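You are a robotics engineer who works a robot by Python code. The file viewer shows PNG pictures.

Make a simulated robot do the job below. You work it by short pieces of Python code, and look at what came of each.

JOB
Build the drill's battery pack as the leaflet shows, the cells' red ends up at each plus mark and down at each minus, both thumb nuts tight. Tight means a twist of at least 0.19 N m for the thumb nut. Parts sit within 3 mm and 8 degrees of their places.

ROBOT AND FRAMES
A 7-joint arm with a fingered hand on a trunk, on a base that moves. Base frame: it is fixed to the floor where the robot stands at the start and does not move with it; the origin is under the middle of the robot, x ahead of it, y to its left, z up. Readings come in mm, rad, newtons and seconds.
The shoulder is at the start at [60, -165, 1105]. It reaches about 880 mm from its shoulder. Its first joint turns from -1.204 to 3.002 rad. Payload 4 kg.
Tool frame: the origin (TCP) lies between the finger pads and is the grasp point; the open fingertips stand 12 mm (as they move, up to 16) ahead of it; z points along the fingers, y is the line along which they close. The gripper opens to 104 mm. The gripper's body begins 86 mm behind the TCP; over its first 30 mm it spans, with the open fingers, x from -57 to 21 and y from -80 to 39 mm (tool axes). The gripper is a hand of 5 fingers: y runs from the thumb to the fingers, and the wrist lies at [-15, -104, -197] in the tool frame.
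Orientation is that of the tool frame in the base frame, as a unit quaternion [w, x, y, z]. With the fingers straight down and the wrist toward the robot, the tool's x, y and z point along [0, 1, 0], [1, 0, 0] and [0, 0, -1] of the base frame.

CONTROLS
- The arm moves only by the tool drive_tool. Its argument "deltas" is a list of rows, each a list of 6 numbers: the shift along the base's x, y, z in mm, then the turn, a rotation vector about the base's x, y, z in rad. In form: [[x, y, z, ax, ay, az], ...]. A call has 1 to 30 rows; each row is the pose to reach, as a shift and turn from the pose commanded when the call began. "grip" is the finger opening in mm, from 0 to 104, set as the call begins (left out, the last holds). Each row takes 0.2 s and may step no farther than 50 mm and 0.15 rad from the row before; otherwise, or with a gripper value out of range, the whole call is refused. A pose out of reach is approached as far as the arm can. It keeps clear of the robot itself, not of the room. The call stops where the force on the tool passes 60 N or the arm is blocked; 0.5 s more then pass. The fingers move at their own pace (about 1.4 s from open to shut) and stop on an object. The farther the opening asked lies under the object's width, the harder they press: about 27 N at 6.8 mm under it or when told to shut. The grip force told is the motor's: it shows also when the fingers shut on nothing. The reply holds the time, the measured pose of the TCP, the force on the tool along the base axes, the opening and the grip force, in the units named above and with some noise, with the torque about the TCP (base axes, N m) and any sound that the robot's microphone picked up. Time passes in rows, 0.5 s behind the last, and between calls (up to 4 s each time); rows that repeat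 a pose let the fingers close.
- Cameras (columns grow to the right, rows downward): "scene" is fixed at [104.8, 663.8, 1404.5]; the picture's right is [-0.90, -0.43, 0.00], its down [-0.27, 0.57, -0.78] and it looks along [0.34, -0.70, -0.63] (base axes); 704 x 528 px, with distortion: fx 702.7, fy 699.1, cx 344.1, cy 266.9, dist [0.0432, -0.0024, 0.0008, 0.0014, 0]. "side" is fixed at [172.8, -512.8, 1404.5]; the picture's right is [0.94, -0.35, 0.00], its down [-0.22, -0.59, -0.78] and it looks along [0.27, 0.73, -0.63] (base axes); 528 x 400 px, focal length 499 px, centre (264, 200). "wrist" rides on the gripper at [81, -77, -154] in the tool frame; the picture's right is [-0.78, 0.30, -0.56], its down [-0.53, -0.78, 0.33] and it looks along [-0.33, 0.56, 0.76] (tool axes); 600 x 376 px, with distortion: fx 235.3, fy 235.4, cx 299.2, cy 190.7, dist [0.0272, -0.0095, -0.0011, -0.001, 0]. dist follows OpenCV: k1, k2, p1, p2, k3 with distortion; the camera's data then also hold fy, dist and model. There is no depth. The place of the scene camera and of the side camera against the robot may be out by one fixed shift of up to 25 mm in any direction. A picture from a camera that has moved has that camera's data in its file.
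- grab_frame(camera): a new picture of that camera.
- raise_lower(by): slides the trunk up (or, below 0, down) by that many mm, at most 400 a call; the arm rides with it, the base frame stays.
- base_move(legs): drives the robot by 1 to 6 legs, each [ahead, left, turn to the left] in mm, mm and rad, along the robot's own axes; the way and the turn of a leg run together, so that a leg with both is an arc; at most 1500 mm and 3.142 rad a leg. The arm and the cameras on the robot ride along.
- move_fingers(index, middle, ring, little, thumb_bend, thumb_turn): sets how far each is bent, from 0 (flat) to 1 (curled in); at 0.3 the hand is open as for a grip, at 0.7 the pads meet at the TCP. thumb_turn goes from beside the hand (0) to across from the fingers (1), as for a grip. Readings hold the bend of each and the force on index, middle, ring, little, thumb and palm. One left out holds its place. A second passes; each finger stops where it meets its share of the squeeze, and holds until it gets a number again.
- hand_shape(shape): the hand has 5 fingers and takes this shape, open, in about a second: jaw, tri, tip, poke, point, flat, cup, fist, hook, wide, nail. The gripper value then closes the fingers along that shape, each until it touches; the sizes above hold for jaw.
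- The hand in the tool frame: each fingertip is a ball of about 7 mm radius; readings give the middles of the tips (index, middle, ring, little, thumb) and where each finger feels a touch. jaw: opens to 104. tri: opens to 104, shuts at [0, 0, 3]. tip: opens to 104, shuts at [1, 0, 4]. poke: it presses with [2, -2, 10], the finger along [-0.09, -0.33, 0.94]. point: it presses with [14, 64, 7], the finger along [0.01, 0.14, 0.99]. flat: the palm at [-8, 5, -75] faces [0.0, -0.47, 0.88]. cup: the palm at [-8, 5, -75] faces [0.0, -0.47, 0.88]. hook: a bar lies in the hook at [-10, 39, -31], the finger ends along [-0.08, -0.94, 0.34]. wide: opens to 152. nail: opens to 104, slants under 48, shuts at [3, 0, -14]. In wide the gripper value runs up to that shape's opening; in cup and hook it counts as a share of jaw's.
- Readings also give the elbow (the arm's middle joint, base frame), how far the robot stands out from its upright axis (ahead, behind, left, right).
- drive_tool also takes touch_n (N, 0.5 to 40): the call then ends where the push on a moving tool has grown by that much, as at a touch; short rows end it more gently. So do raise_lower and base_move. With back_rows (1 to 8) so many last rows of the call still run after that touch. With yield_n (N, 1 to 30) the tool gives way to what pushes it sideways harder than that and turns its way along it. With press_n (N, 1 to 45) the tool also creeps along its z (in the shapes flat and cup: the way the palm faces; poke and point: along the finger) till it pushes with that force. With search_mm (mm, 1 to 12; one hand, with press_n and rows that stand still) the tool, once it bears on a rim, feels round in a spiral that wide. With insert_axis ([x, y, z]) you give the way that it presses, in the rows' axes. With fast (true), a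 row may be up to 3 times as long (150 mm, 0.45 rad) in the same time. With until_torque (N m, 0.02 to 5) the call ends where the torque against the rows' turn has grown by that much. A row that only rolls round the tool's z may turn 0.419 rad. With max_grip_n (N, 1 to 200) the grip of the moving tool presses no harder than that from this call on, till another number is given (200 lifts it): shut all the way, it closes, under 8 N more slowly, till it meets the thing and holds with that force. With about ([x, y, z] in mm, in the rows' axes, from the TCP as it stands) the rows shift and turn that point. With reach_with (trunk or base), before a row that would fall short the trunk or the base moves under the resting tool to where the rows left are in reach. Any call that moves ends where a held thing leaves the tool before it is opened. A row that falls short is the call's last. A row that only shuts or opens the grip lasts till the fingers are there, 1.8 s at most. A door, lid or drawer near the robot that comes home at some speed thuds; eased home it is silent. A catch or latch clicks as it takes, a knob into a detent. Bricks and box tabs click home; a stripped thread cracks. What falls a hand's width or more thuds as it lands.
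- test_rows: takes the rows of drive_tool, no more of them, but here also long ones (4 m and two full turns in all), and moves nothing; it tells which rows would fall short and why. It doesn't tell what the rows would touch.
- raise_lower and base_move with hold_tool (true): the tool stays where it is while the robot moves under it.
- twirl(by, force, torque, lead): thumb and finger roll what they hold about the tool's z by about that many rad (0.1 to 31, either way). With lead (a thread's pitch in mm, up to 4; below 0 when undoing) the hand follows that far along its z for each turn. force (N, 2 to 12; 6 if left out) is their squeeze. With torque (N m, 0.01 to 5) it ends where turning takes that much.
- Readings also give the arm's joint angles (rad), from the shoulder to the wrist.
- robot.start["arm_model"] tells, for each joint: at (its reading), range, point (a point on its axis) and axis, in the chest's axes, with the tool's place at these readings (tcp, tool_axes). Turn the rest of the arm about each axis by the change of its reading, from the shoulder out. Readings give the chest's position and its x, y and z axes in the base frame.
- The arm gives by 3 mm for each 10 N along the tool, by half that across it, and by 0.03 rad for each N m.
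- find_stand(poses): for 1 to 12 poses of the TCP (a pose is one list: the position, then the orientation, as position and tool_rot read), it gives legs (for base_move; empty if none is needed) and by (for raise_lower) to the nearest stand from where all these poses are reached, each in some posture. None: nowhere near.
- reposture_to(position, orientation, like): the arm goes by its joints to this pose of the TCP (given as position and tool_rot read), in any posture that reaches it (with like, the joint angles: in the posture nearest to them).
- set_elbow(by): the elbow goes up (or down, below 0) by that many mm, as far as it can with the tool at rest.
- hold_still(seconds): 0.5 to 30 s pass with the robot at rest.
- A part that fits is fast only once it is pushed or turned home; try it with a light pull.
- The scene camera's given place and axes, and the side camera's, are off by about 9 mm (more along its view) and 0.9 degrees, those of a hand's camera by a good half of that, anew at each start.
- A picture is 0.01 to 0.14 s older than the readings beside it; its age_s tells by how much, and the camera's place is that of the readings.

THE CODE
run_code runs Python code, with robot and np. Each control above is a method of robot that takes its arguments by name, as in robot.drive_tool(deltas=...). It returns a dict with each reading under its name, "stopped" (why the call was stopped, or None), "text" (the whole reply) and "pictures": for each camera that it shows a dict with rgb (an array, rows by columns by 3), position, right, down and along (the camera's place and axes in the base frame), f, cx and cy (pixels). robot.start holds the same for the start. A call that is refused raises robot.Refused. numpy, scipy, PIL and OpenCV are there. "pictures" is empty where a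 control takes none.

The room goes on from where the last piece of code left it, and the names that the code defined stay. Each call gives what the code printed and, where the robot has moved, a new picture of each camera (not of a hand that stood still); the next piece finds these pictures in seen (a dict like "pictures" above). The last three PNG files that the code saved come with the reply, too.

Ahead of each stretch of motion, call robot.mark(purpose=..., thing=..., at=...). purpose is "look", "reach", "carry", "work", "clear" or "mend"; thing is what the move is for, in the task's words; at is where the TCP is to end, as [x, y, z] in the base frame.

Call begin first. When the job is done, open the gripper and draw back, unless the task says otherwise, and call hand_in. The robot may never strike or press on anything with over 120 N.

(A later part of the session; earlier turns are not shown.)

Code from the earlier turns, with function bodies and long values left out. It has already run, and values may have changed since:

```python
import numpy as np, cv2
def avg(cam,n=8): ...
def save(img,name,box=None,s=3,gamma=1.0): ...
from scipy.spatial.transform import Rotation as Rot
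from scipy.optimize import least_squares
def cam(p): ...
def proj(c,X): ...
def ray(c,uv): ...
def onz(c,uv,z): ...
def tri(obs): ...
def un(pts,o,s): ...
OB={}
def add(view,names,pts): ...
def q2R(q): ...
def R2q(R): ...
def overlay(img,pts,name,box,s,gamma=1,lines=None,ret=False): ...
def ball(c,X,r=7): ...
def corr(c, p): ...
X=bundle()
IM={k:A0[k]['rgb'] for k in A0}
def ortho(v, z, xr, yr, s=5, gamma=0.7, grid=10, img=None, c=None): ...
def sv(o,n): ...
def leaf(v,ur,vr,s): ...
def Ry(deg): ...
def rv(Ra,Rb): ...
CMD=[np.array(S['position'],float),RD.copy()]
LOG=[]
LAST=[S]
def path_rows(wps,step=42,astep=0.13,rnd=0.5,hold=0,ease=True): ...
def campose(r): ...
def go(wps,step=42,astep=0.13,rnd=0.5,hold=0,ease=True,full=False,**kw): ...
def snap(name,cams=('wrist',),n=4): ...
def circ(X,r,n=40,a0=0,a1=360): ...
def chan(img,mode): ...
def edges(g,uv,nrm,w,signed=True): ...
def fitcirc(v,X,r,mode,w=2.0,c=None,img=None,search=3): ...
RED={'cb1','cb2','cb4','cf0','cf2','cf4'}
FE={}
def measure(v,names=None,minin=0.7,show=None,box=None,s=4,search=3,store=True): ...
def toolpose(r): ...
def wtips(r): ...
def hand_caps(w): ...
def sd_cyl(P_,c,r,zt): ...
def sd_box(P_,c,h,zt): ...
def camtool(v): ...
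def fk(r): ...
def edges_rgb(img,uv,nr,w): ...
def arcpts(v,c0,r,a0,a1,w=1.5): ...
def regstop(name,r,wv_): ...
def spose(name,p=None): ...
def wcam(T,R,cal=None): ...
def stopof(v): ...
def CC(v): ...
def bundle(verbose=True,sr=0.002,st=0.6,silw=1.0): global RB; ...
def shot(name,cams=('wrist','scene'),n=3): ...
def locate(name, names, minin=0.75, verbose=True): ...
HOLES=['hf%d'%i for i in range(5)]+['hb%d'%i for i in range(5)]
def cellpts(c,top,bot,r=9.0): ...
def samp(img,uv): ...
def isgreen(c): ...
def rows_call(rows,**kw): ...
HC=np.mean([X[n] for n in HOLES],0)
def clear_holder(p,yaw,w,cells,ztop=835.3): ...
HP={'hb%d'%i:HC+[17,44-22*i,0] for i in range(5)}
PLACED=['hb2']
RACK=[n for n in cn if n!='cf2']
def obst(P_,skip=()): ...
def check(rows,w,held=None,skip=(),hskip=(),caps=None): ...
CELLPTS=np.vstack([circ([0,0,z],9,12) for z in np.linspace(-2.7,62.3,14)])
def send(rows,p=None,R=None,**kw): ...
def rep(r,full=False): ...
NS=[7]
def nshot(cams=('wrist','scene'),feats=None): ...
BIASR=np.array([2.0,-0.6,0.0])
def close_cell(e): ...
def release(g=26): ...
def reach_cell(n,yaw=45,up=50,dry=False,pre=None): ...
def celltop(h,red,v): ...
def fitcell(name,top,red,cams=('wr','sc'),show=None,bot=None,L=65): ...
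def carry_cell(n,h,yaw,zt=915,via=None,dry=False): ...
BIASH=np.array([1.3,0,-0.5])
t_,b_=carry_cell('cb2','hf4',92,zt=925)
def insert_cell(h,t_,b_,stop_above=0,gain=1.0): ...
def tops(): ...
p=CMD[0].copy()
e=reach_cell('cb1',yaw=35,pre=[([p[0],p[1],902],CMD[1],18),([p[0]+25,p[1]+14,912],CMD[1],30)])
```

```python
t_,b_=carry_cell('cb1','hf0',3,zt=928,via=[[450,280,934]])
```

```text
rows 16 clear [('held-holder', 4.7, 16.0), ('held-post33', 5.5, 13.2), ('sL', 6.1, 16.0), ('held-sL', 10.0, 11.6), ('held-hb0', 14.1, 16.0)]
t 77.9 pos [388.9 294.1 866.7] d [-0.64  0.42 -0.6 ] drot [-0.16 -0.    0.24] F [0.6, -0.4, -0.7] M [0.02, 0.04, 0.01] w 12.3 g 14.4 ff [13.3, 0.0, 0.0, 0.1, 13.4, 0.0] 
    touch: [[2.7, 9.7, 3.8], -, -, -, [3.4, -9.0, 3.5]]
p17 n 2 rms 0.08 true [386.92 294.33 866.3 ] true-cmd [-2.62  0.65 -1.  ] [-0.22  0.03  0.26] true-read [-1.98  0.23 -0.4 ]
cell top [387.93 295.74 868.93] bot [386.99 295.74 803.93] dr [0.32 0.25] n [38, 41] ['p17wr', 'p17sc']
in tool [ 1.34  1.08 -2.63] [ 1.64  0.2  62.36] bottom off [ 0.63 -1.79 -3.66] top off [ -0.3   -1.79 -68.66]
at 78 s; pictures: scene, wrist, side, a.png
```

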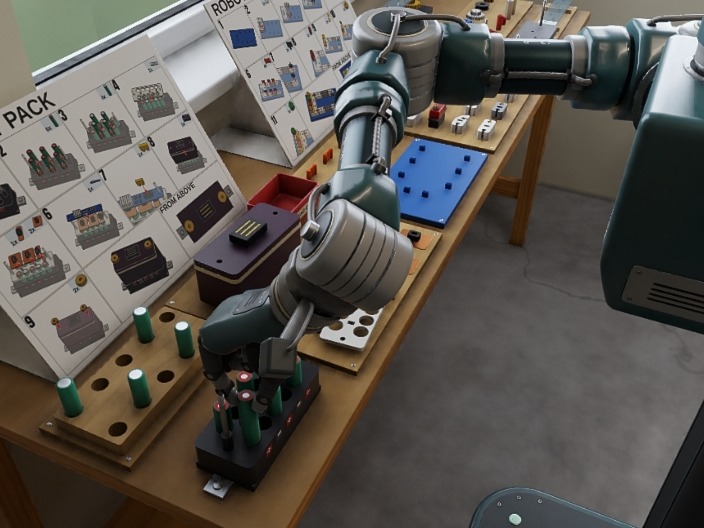

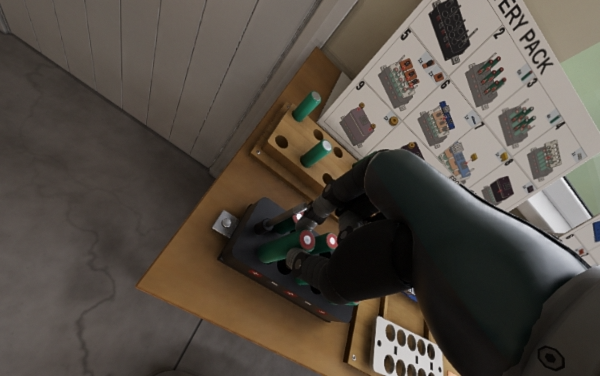

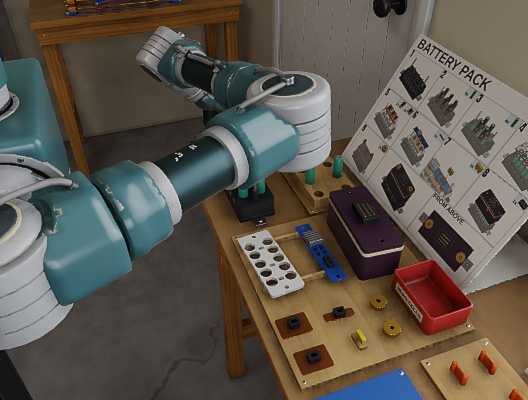

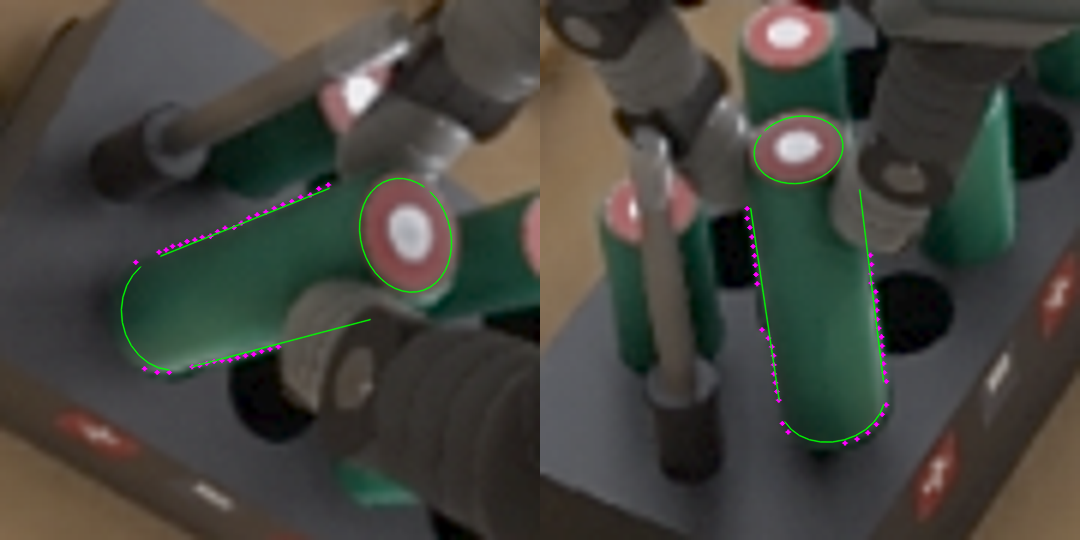

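```python
SPH=['wf%d'%i for i in range(5)]+['wb%d'%i for i in range(5)]+['wL','wR']
T,R=locate('p17',SPH+RACK+['hf1','hf3'],minin=0.55); print([n for n in OB if 'p17wr' in OB[n]])
t_,b_=fitcell('p17',T+R@[0.2,-0.4,-3],True,show='a.png'); print((t_-T)@R,HP['hf0']-b_,HP['hf0']-t_)
def rrect(c,hx,hy,r,yaw=0,n=7):
    P_=[]
    for (sx,sy),a0 in(((1,1),0),((-1,1),90),((-1,-1),180),((1,-1),270)):
        P_.append(circ([sx*(hx-r),sy*(hy-r),0],r,n,a0,a0+90))
    P_=np.vstack(P_+[P_[0][:1]]); return P_@Rot.from_euler('z',yaw,degrees=True).as_matrix().T+c
for v,nm,bx in(('p17wr','b.png',(200,180,340,320)),('p17sc','c.png',(190,360,330,490))):
    c=CC(v); overlay(IM[v],None,nm,bx,7,0.45,[proj(c,circ(HP[h],9.2)) for h in('hf0','hf1')]+[proj(c,rrect(HC,35.5,78,8)),proj(c,circ(HC+[0,63.5,19],5.5)),proj(c,circ(b_,9))])
```

```text
p17 n 9 rms 0.08 true [386.97 294.4  866.17] true-cmd [-2.57  0.72 -1.13] [-0.15  0.02  0.22] true-read [-1.93  0.3  -0.53]
['cb0', 'cf1', 'wL', 'wf0', 'wb0', 'wb1', 'wb2', 'wb3', 'wb4']
cell top [387.85 295.96 869.05] bot [386.88 295.97 804.06] dr [0.31 0.26] n [37, 42] ['p17wr', 'p17sc']
[ 1.5   0.97 -2.89] [ 0.75 -2.02 -3.79] [ -0.23  -2.01 -68.78]
at 78 s; pictures: a.png, b.png, c.png
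```

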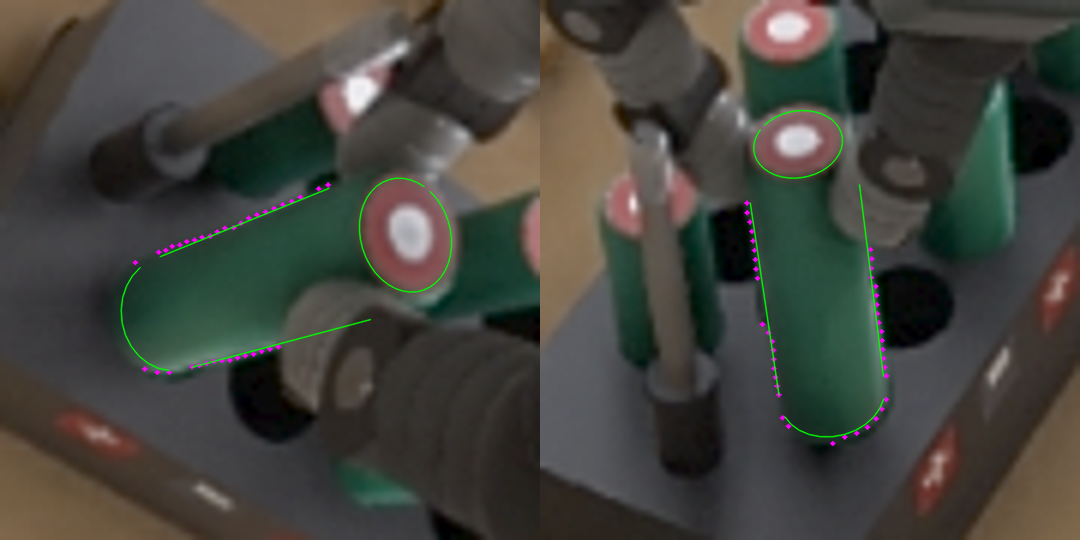

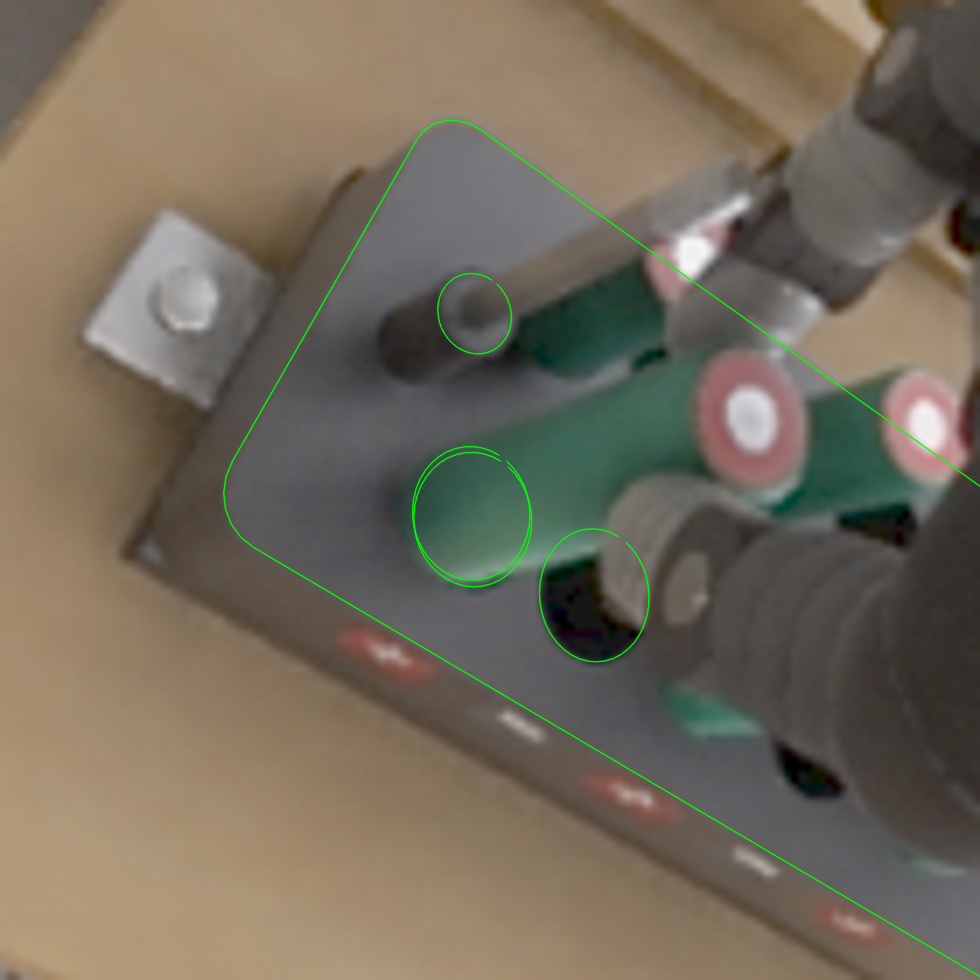

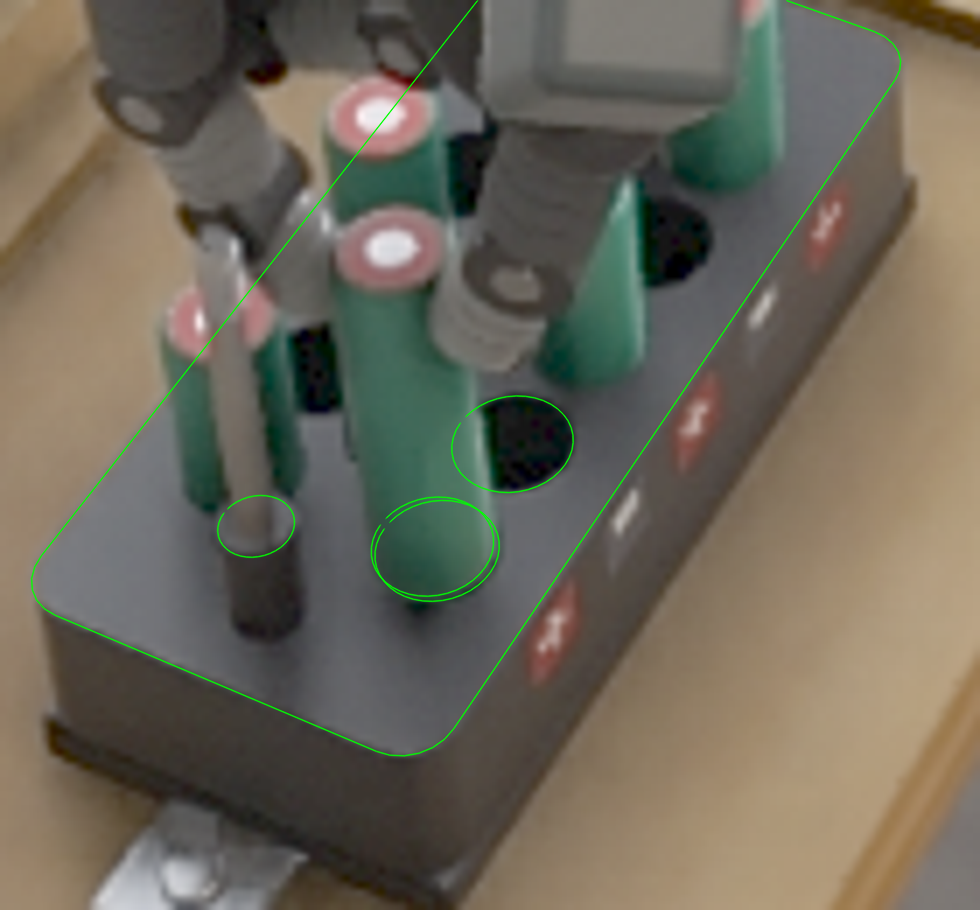

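```python
if insert_cell('hf0',t_,b_,stop_above=14):
    release(); p=CMD[0].copy()
    e=reach_cell('cf1',yaw=30,pre=[([p[0],p[1],900],CMD[1],18),([p[0]+25,p[1]-3,910],CMD[1],30)]); tops()
```

```text
rows 6 clear [('post33', 1.2, 6.0), ('hb0', 4.1, 6.0), ('sL', 6.1, 0.0), ('hf2', 26.2, 6.0), ('hb2', 31.1, 6.0)]
t 79.3 pos [389.2 291.7 861.2] d [-1.05  0.04  0.61] drot [-0.16 -0.    0.24] F [0.3, 0.2, 0.3] M [-0.04, -0.01, -0.02] w 13.0 g 14.1 ff [13.8, 0.0, 0.0, 0.1, 13.9, 0.0] STOP
    touch: [[3.9, 8.2, 3.5], -, -, -, [4.2, -9.7, 3.3]]
    stopped in row 5: the force on the tool changed by as much as was asked; the commanded pose now lies on the row's line, as far along as the tool got
went 5.5 of 19.8603879139705
at 79 s; pictures: scene, wrist, side
```

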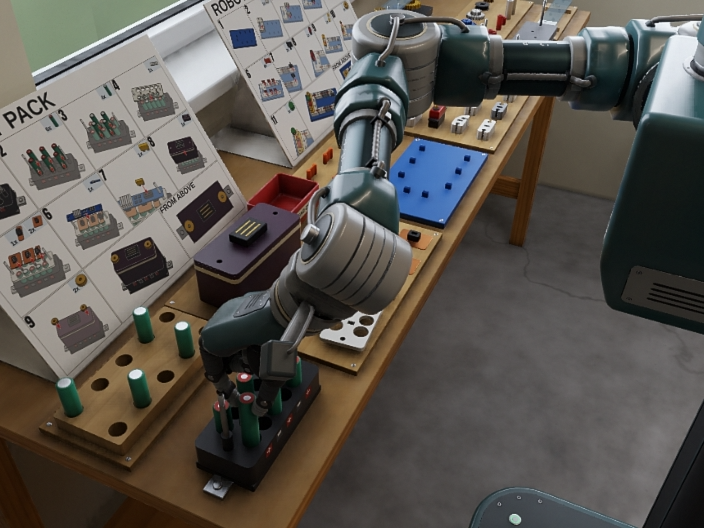

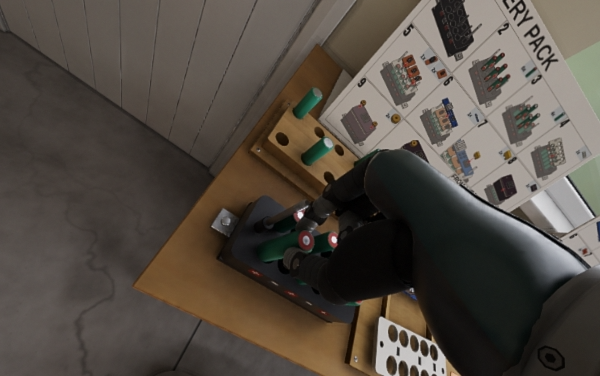

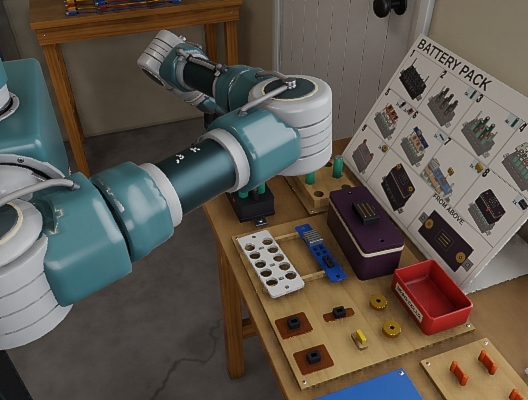

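```python
for p,Rc,r in LOG[-4:]: print(r['time'],r['fingertips'][0],r['fingertips'][4],r.get('touch'),r['bend'])
s_,T,R=nshot(('wrist','scene','side'),feats=SPH+RACK+['hf1','hf3'])
t_,b_=fitcell(s_,T+R@[2.5,0.5,-3.8],True,show='a.png'); print((t_-T)@R,(b_-T)@R,HP['hf0']-b_,HP['hf0']-t_)
for v,nm,bx in((s_+'wr','b.png',(230,200,330,290)),(s_+'sc','c.png',(210,370,300,460))):
    c=CC(v); overlay(IM[v],None,nm,bx,9,0.45,[proj(c,circ(HP[h],9.2)) for h in('hf0','hf1')])
```

```text
72.8 [0.6, 20.1, 3.4] [-0.4, -20.7, 3.3] None [0.59, 0.93, 0.95, 0.96, 0.6, 1.0]
74.1 [2.6, 11.4, 4.2] [-0.4, -14.6, 3.6] [[1.4, 7.3, 4.0], None, None, None, [1.3, -10.4, 3.4]] [0.65, 0.96, 0.99, 0.99, 0.64, 1.0]
77.9 [3.8, 12.3, 3.9] [2.4, -14.7, 2.5] [[2.7, 9.7, 3.8], None, None, None, [3.4, -9.0, 3.5]] [0.65, 1.0, 1.0, 1.0, 0.64, 1.0]
79.3 [3.7, 11.5, 4.8] [4.3, -15.0, 2.9] [[3.9, 8.2, 3.5], None, None, None, [4.2, -9.7, 3.3]] [0.66, 1.0, 1.0, 1.0, 0.64, 0.99]
p18 n 8 rms 0.09 true [387.92 292.25 860.92] true-cmd [-2.33  0.59  0.33] [-0.13  0.06  0.24] true-read [-1.28  0.55 -0.28]
cell top [388.03 294.85 864.54] bot [388.22 295.48 799.55] dr [0.29 0.22] n [36, 37] ['p18wr', 'p18sc']
[ 2.59  0.25 -3.63] [ 3.33  0.55 61.36] [-0.6  -1.53  0.72] [ -0.4   -0.91 -64.28]
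at 79 s; pictures: a.png, b.png, c.png
```

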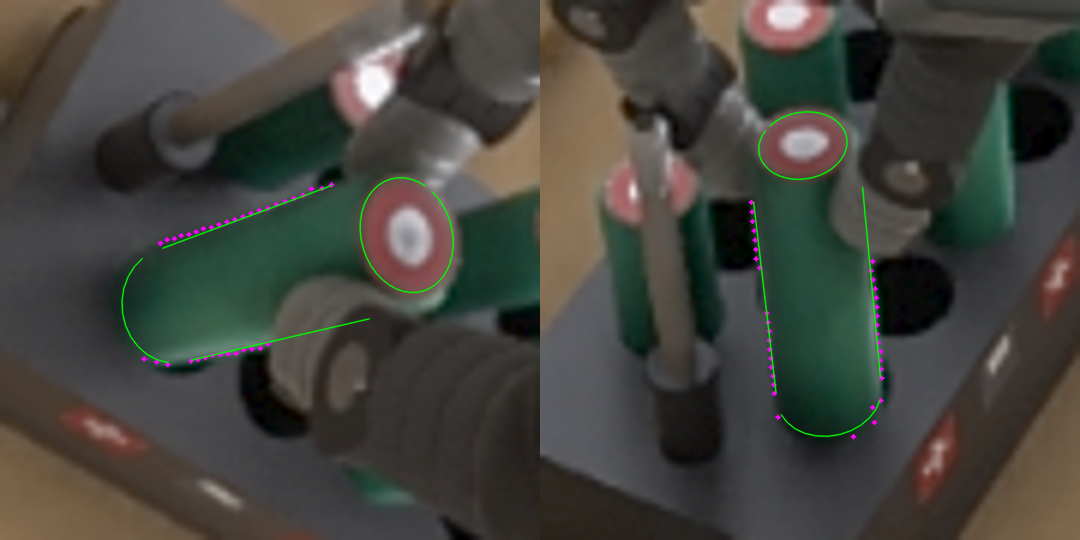

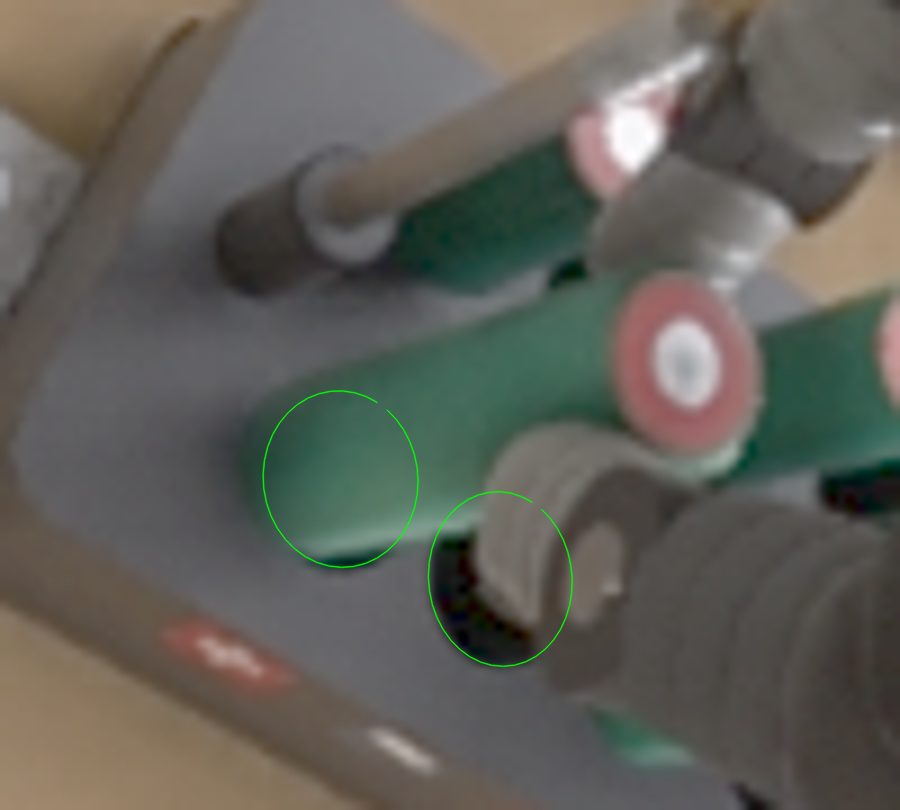

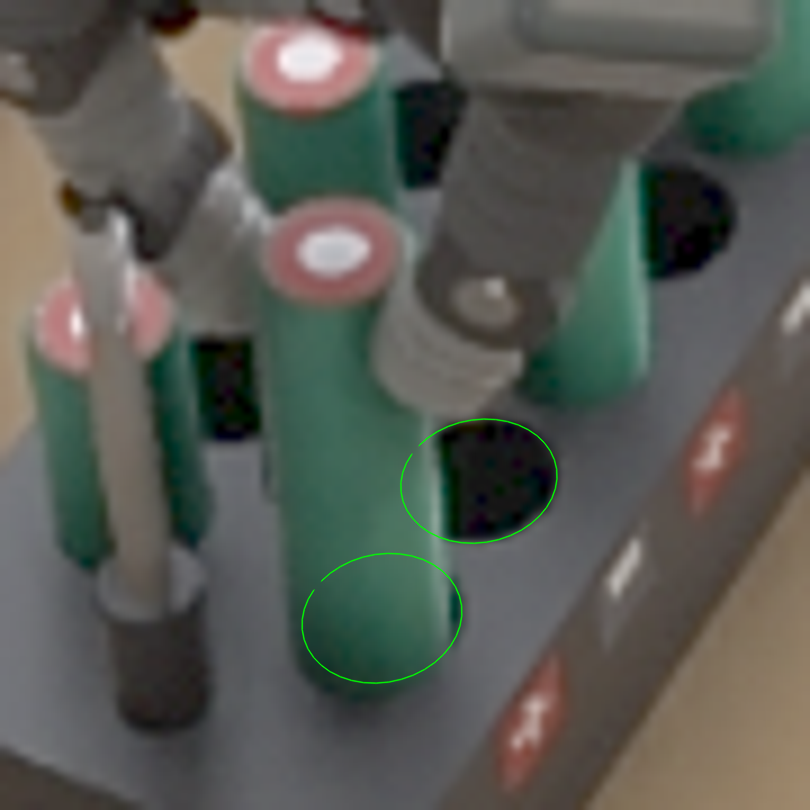

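```python
robot.mark(purpose='mend',thing='sixth cell, off the rim and into its hole',at=[387.8,290,847])
o=[-0.2,-2.6]
rows=np.array([[0,-0.5,1.8,0,0,0],[*o,2,0,0,0],[*o,0.3,0,0,0]]+[[*o,-z,0,0,0] for z in(3,7)]+[[-0.2,-2.0,-11,0,0,0],[-0.2,-1.6,-13.5,0,0,0]]); check(rows,18)
z0=LAST[0]['position'][2]; r=send(rows,touch_n=4); print(z0-r['position'][2],r['fingertips'])
if not r['stopped']:
    PLACED.append('hf0'); release(); p=CMD[0].copy()
    e=reach_cell('cf1',yaw=30,pre=[([p[0],p[1],900],CMD[1],18),([p[0]+25,p[1]-3,910],CMD[1],30)]); tops()
```

```text
rows 7 clear [('post33', -0.5, 7.0), ('hb0', 3.7, 7.0), ('sL', 8.1, 0.0), ('hf2', 24.5, 7.0), ('hb2', 29.4, 7.0)]
t 81.2 pos [388.3 291.3 846.3] d [-1.75  1.24 -0.79] drot [-0.16 -0.    0.24] F [0.4, 0.1, -0.8] M [0.0, 0.0, 0.04] w 13.0 g 13.9 ff [13.7, 0.1, 0.0, 0.0, 13.5, 0.1] 
    touch: [[1.2, 7.7, 4.2], -, -, -, [1.8, -9.1, 2.6]]
14.900000000000091 [[0.8, 12.1, 4.1], [-9.2, -2.5, -59.2], [-25.1, -3.7, -65.7], [-37.0, -5.9, -70.9], [2.5, -13.8, 2.8]]
t 82.7 pos [388.3 291.3 846.2] d [-1.75  1.24 -0.89] drot [-0.16 -0.    0.24] F [0.8, 0.0, -0.6] M [0.0, -0.02, 0.0] w 28.0 g 0.1 ff [0.0, 0.0, 0.0, 0.0, 0.1, 0.1] 
    mean force: [0.09, 0.01, -0.04]
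rows 12 clear [('post33', -0.2, 0.0), ('hb0', 1.6, 0.0), ('sL', 11.5, 0.0), ('cb0', 25.3, 12.0), ('hf2', 25.7, 0.0)]
rows 12 clear [('post33', -0.2, 0.0), ('cf1', 0.7, 11.2), ('hb0', 1.6, 0.0), ('hf0', 4.0, 0.0), ('sL', 11.5, 0.0)]
not run
[('hb2', 835.0, 0.85), ('hf2', 0.0), ('hb0', 835.2, 0.725), ('hb4', 840.1, 0.15), ('hf4', 835.1, 0.325), ('hf0', 839.6, 0.2)]
at 83 s; pictures: scene, wrist, side
```

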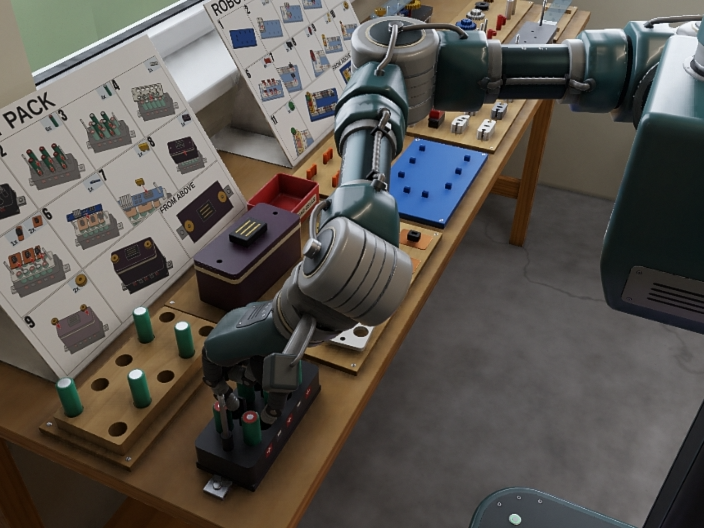

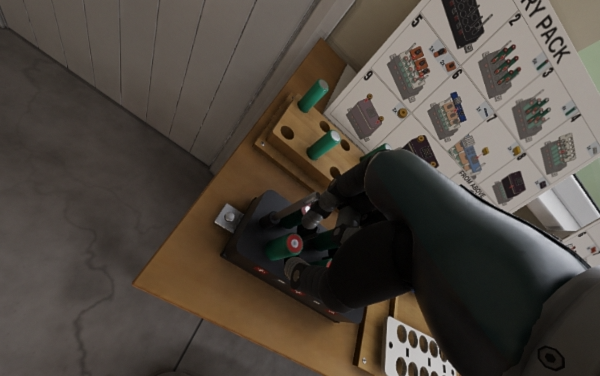

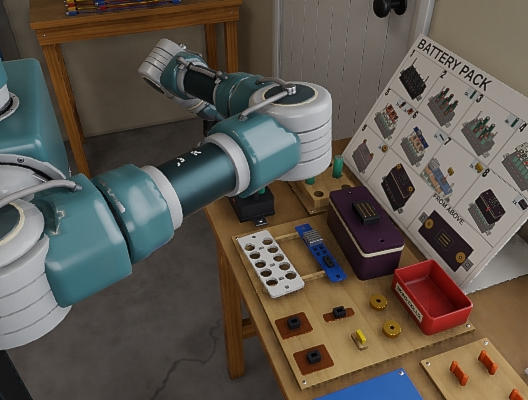

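```python
def reach_cell(n,yaw=45,up=50,dry=False,pre=None,skip=()):
    c=X[n].copy(); c[2]=831.8; c=c+Ry(yaw)@[-0.4,0,0]+BIASR; p=CMD[0].copy(); y0=CMD[1]
    zt=max(p[2]+25,832+up); dirn=(c-p)[:2]; dirn/=np.linalg.norm(dirn)
    wps=pre or [([p[0],p[1],zt-12],y0,18),([p[0]+25,p[1]+0.2*(c[1]-p[1]),zt+6],y0,30)]
    wps=wps+[([c[0]-18*dirn[0],c[1]-18*dirn[1],874],Ry(yaw),42),([c[0],c[1],858],Ry(yaw),20),(c,Ry(yaw),13)]
    rows,_,_=path_rows(wps)
    cl=check(rows,26,skip=(n,PLACED[-1])+tuple(skip)); cl2=check(rows,26)
    if dry or cl<1.0 or cl2<-1: print('not run'); return
    robot.mark(purpose='reach',thing='next cell with the red end '+('up' if n in RED else 'down'),at=[float(v) for v in c])
    r=send(rows); assert not r['stopped']
    s_,T,R=nshot(); e=(X[n]-T)@R; print('cell in tool',e); return e
def close_cell(e,g=11):
    R=CMD[1]; d=R@np.array([e[0]-0.4,e[1]-0.2,0])
    if abs(e[0]-0.4)>1.2 or abs(e[1])>1.7:
        send([d,d]); 
    r=send([[0]*6],grip=0,max_grip_n=g); print(r['fingertips'][0],r['fingertips'][4])
    assert 9<r['width']<18 and r['finger forces'][0]>3.5, 'no hold'
# seated cell tops and collars as further landmarks
for h in('hb0','hb2','hb4','hf0','hf2','hf4'):
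    X['c'+h]=HP[h]+[0,0,35]; FE['c'+h]=(7.2,'RG')
p=CMD[0].copy()
e=reach_cell('cf1',yaw=30,pre=[([p[0],p[1],900],CMD[1],18),([p[0]+25,p[1]-3,910],CMD[1],30)],skip=('post33',)); tops()
```

```text
rows 12 clear [('hb0', 1.6, 0.0), ('sL', 11.5, 0.0), ('cb0', 25.4, 12.0), ('hf2', 25.7, 0.0), ('rack', 27.3, 12.0)]
rows 12 clear [('post33', -0.2, 0.0), ('cf1', 0.7, 11.2), ('hb0', 1.6, 0.0), ('hf0', 4.0, 0.0), ('sL', 11.5, 0.0)]
t 85.6 pos [531.1 295.2 830.6] d [-0.17  0.19 -1.2 ] drot [-0.2   0.11 -0.  ] F [-0.7, 0.4, -1.1] M [0.01, 0.0, -0.01] w 28.0 g 0.1 ff [0.0, 0.0, 0.0, 0.0, 0.0, 0.1] 
p19 n 3 rms 0.06 true [528.72 294.93 830.31] true-cmd [-2.55 -0.08 -1.49] [-0.25  0.12  0.04] true-read [-2.38 -0.27 -0.29]
cell in tool [ 0.7   0.8  -3.93]
[('hb2', 835.4, 0.9), ('hf2', 834.7, 1.0), ('hb0', 835.1, 0.725), ('hb4', 835.2, 1.0), ('hf4', 835.3, 1.0), ('hf0', 835.0, 1.0)]
at 86 s; pictures: scene, wrist, side
```

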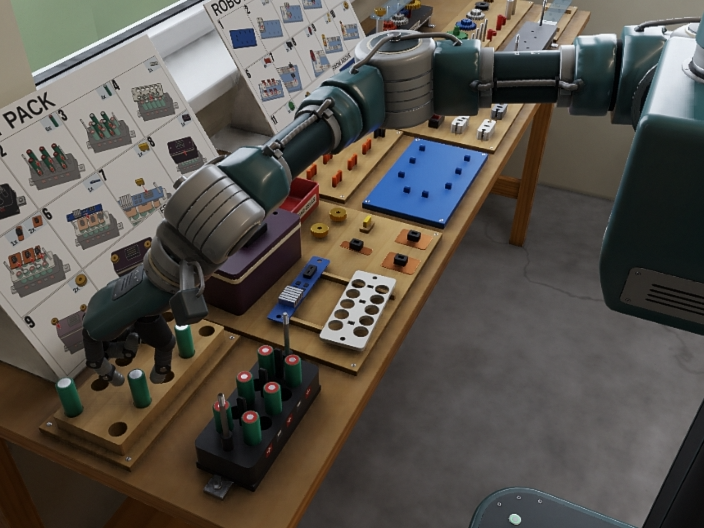

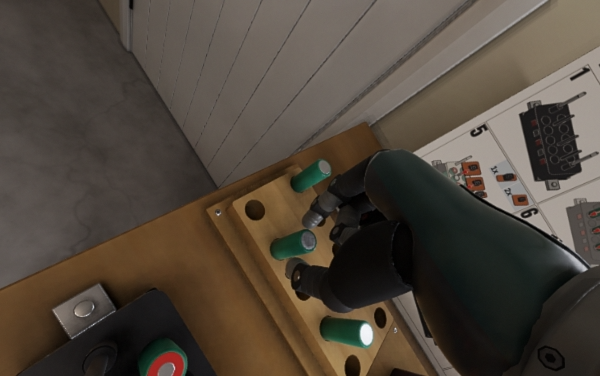

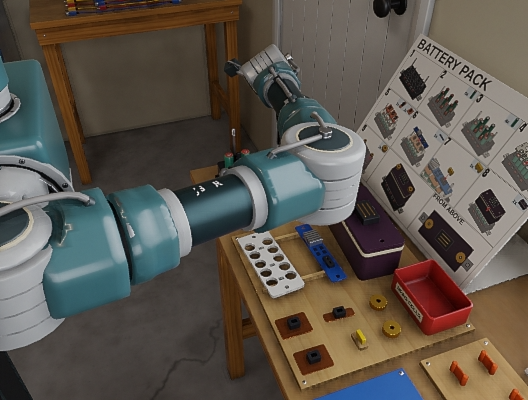

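```python
REDT=['c'+h for h in('hb0','hb2','hb4','hf0','hf2','hf4')]
for n in REDT:
    f=fitcirc('p19sc',X[n],*FE[n])
    if f and f['inl']>0.85: X[n]=onz(CC('p19sc'),f['uv'],835.2)[0]; print(n,X[n]-HP[n[1:]])
def nshot(cams=('wrist','scene'),feats=None):
    n='p%d'%NS[0]; NS[0]+=1; shot(n,cams)
    fs=feats if feats is not None else [h for h in HOLES if h not in PLACED]+RACK+REDT+SPH
    out=locate(n,fs); T,R=out if out else spose(n)
    return n,T,R
BIASH=np.array([1.8,-0.3,0.3])
close_cell(e)
t_,b_=carry_cell('cf1','hb1',12,zt=905)
```

```text
chb2 [-0.09 -0.26 34.93]
chb4 [-0.42 -0.3  34.93]
chf0 [-0.29  0.04 34.93]
chf2 [-0.29  0.4  34.93]
chf4 [-0.56 -0.42 34.93]
t 86.7 pos [531.1 295.3 831.1] d [-0.17  0.29 -0.7 ] drot [-0.2   0.11 -0.  ] F [-1.0, -0.7, -0.1] M [-0.02, 0.01, -0.02] w 17.8 g 11.0 ff [8.7, 0.1, 0.0, 0.0, 8.6, 0.0] 
    mean force: [0.18, 0.09, 0.24]
    touch: [[1.4, 8.0, 3.3], -, -, -, [0.6, -10.5, 2.5]]
[0.6, 13.3, 3.0] [0.6, -15.0, 1.7]
rows 11 clear [('held-hb2', 4.0, 11.0), ('held-hb0', 4.5, 8.8), ('held-holder', 5.5, 11.0), ('held-post33', 9.6, 10.0), ('post33', 17.7, 11.0)]
t 89.3 pos [422.6 271.5 867.3] d [-1.47  0.02 -0.8 ] drot [0.06 0.25 0.09] F [0.0, -0.6, -0.6] M [-0.04, 0.0, 0.0] w 16.1 g 4.8 ff [4.5, 0.0, 0.1, 0.1, 4.6, 0.0] 
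    touch: [[1.2, 8.9, 4.3], -, -, -, [1.6, -10.3, 2.9]]
p20 n 6 rms 0.06 true [421.83 272.06 867.47] true-cmd [-2.24  0.58 -0.63] [0.05 0.3  0.16] true-read [-0.77  0.56  0.17]
cell top [421.58 273.38 870.07] bot [420.97 272.94 805.08] dr [0.25 0.18] n [26, 22] ['p20wr', 'p20sc']
in tool [ 1.34  0.02 -2.6 ] [ 0.92 -0.35 62.4 ] bottom off [ 0.65 -0.99 -4.81] top off [  0.05  -1.43 -69.8 ]
at 89 s; pictures: scene, wrist, side, a.png
```

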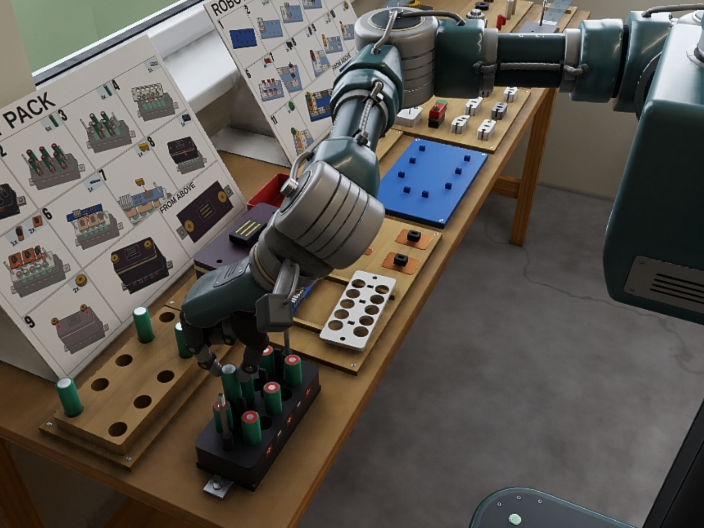

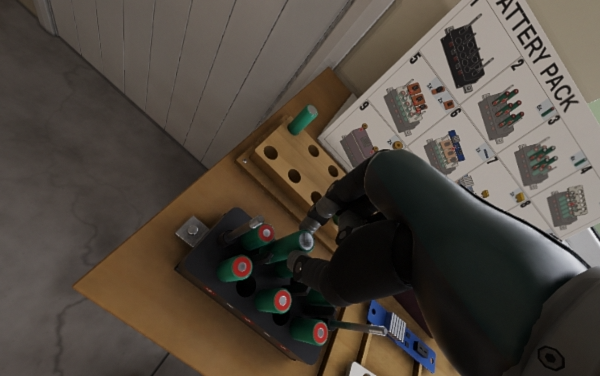

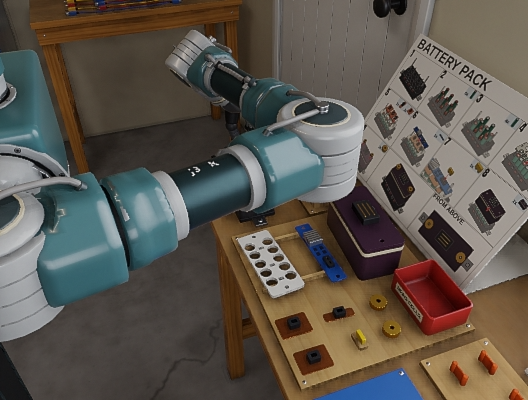

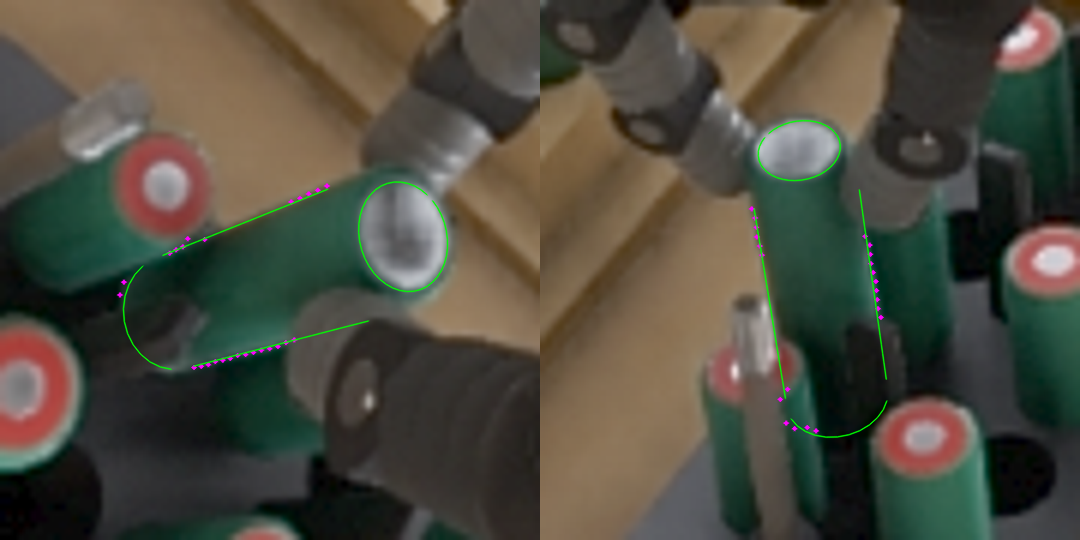

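```python
if insert_cell('hb1',t_,b_,stop_above=2):
    release(25); e=reach_cell('cf3',yaw=25); tops()
```

```text
rows 9 clear [('hb2', 3.1, 9.0), ('post33', 5.5, 9.0), ('hf2', 7.1, 9.0), ('hb0', 9.8, 7.0), ('hf0', 14.9, 9.0)]
t 91.5 pos [422.5 269.6 835.2] d [-1.62 -0.45 -0.02] drot [0.06 0.25 0.09] F [0.1, 0.0, 0.0] M [-0.01, -0.02, 0.03] w 16.1 g 5.4 ff [4.5, 0.0, 0.1, 0.1, 4.4, 0.1] 
    touch: [[2.4, 8.9, 3.8], -, -, -, [2.4, -9.6, 3.5]]
went 32.09999999999991 of 32.87657565736015
t 93.0 pos [422.3 269.7 835.5] d [-1.82 -0.35  0.28] drot [0.06 0.25 0.09] F [0.2, 0.1, 0.6] M [0.02, 0.02, -0.02] w 24.8 g 0.0 ff [0.1, 0.0, 0.2, 0.0, 0.0, 0.1] 
    mean force: [0.1, 0.06, -0.27]
rows 10 clear [('hf2', 4.1, 0.0), ('hb2', 5.1, 0.4), ('post33', 6.5, 0.2), ('hb0', 12.0, 0.0), ('hf0', 13.9, 0.0)]
rows 10 clear [('hb1', 0.2, 0.0), ('cf3', 0.6, 10.0), ('hf2', 4.1, 0.0), ('hb2', 5.1, 0.4), ('post33', 6.5, 0.2)]
t 95.5 pos [528.7 210.5 832.3] d [-3.07 -0.65  0.5 ] drot [ 0.25 -0.03 -0.09] F [0.4, 0.0, -0.3] M [0.03, -0.02, -0.02] w 24.9 g 0.0 ff [0.1, 0.0, 0.0, 0.1, 0.0, 0.0] 
p21 n 4 rms 0.22 true [528.79 211.43 832.43] true-cmd [-2.98  0.28  0.63] [ 0.17 -0.11 -0.05] true-read [0.09 0.93 0.13]
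cell in tool [ 0.28  1.03 -1.83]
[('hb2', 835.5, 1.0), ('hf2', 834.6, 1.0), ('hb0', 835.2, 0.7), ('hb4', 835.2, 1.0), ('hf4', 835.3, 1.0), ('hf0', 835.0, 1.0), ('hb1', 835.3, 0.775)]
at 96 s; pictures: scene, wrist, side
```

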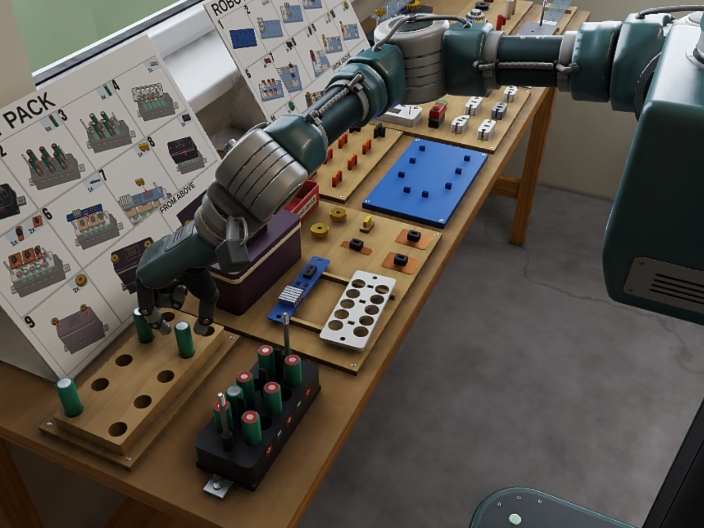

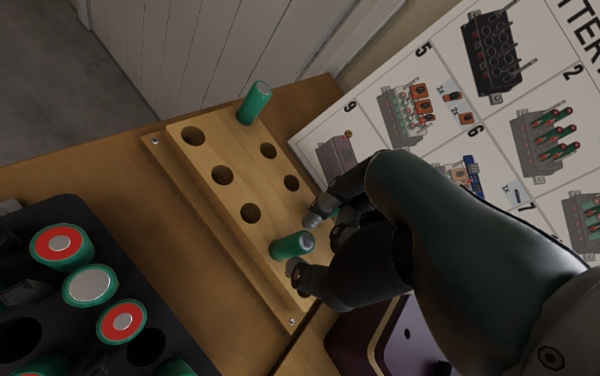

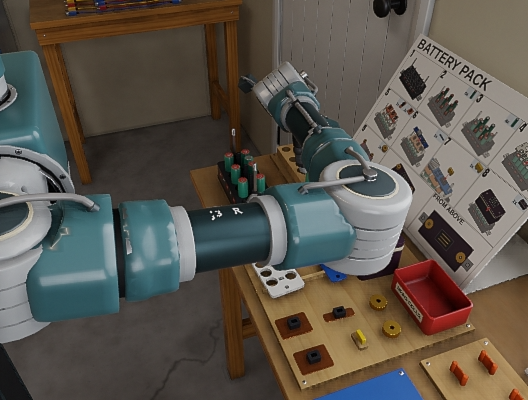

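```python
close_cell(e,12)
t_,b_=carry_cell('cf3','hb3',12,zt=905)
```

```text
t 96.8 pos [528.7 210.5 832.4] d [-3.07 -0.65  0.6 ] drot [ 0.25 -0.03 -0.09] F [-0.2, -0.4, -0.1] M [0.01, -0.03, 0.01] w 16.4 g 12.2 ff [10.1, 0.0, 0.1, 0.0, 10.1, 0.0] 
    mean force: [-0.09, 0.19, -0.02]
    touch: [[0.4, 7.6, 4.0], -, -, -, [0.1, -11.5, 2.4]]
[1.1, 11.9, 4.0] [-0.6, -16.3, 2.5]
rows 10 clear [('held-hb4', 3.8, 7.8), ('held-hb2', 4.7, 10.0), ('held-holder', 5.5, 10.0), ('held-post-11', 9.6, 9.0), ('held-post-44', 16.1, 9.0)]
t 99.2 pos [423.2 226.5 869.2] d [-0.87 -0.98  1.1 ] drot [0.   0.   0.34] F [-0.4, 0.1, -0.2] M [-0.01, -0.05, 0.01] w 16.3 g 12.4 ff [10.1, 0.0, 0.0, 0.1, 10.1, 0.0] 
    touch: [[1.2, 6.9, 4.7], -, -, -, [0.0, -12.2, 1.8]]
p22 n 10 rms 0.1 true [420.85 227.53 868.57] true-cmd [-3.23  0.05  0.47] [0.04 0.05 0.27] true-read [-2.35  1.03 -0.63]
cell top [419.9  228.27 870.83] bot [419.91 228.08 805.83] dr [0.16 0.13] n [31, 19] ['p22wr', 'p22sc']
in tool [ 0.92 -0.77 -2.26] [ 0.68 -0.75 62.74] bottom off [ 1.71 -0.13 -5.56] top off [  1.73  -0.32 -70.56]
at 99 s; pictures: scene, wrist, side, a.png
```

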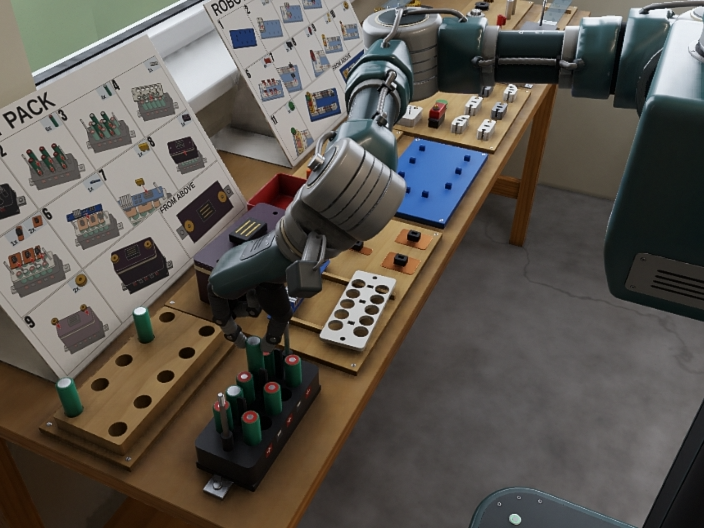

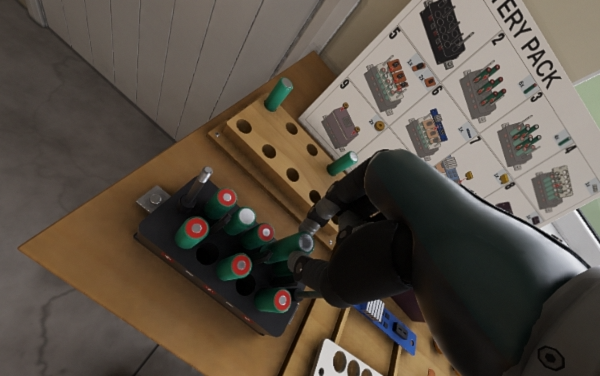

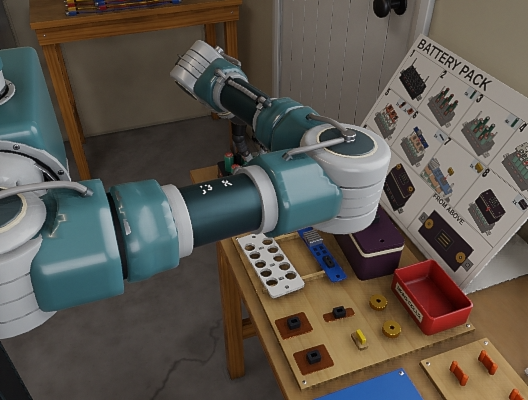

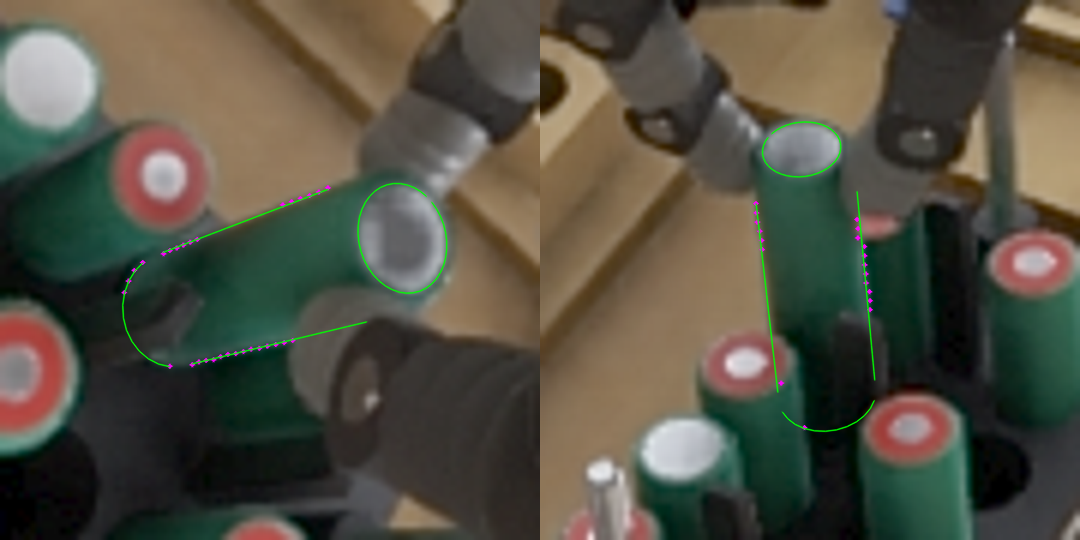

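```python
if insert_cell('hb3',t_,b_,stop_above=2):
    release(25); BIASR=np.array([2.3,-0.7,0.0]); e=reach_cell('cb3',yaw=50); tops()
```

```text
rows 9 clear [('hb4', 3.0, 7.0), ('post-11', 4.4, 9.0), ('post-44', 7.0, 7.0), ('hf4', 8.8, 9.0), ('hb2', 10.2, 9.0)]
t 101.7 pos [425.2 227.8 835.7] d [-0.6   0.64  1.23] drot [0.07 0.09 0.02] F [-0.2, -0.8, 0.4] M [-0.02, 0.0, -0.01] w 15.7 g 12.2 ff [9.6, 0.0, 0.0, 0.0, 9.9, 0.1] 
    touch: [[1.2, 7.2, 3.8], -, -, -, [-0.2, -10.1, 1.3]]
went 33.5 of 33.62985464773999
t 103.2 pos [424.4 226.8 835.7] d [-1.4  -0.36  1.23] drot [ 0.07  0.09 -0.07] F [0.3, -0.3, 0.1] M [-0.02, 0.0, 0.02] w 26.3 g 0.1 ff [0.1, 0.1, 0.0, 0.0, 0.0, 0.0] 
    mean force: [0.01, -0.24, -0.27]
rows 13 clear [('hb4', 4.7, 0.4), ('post-11', 5.2, 0.0), ('hf4', 5.7, 0.0), ('post-44', 6.1, 1.2), ('hb2', 12.6, 0.4)]
rows 13 clear [('hb3', -1.8, 0.0), ('cb3', 1.3, 12.2), ('hb4', 4.7, 0.4), ('post-11', 5.2, 0.0), ('hf4', 5.7, 0.0)]
not run
[('hb2', 835.5, 0.975), ('hf2', 834.7, 1.0), ('hb0', 835.2, 0.7), ('hb4', 835.8, 0.45), ('hf4', 835.3, 1.0), ('hf0', 834.9, 1.0), ('hb1', 835.4, 1.0), ('hb3', 838.7, 0.225)]
at 103 s; pictures: scene, wrist, side
```

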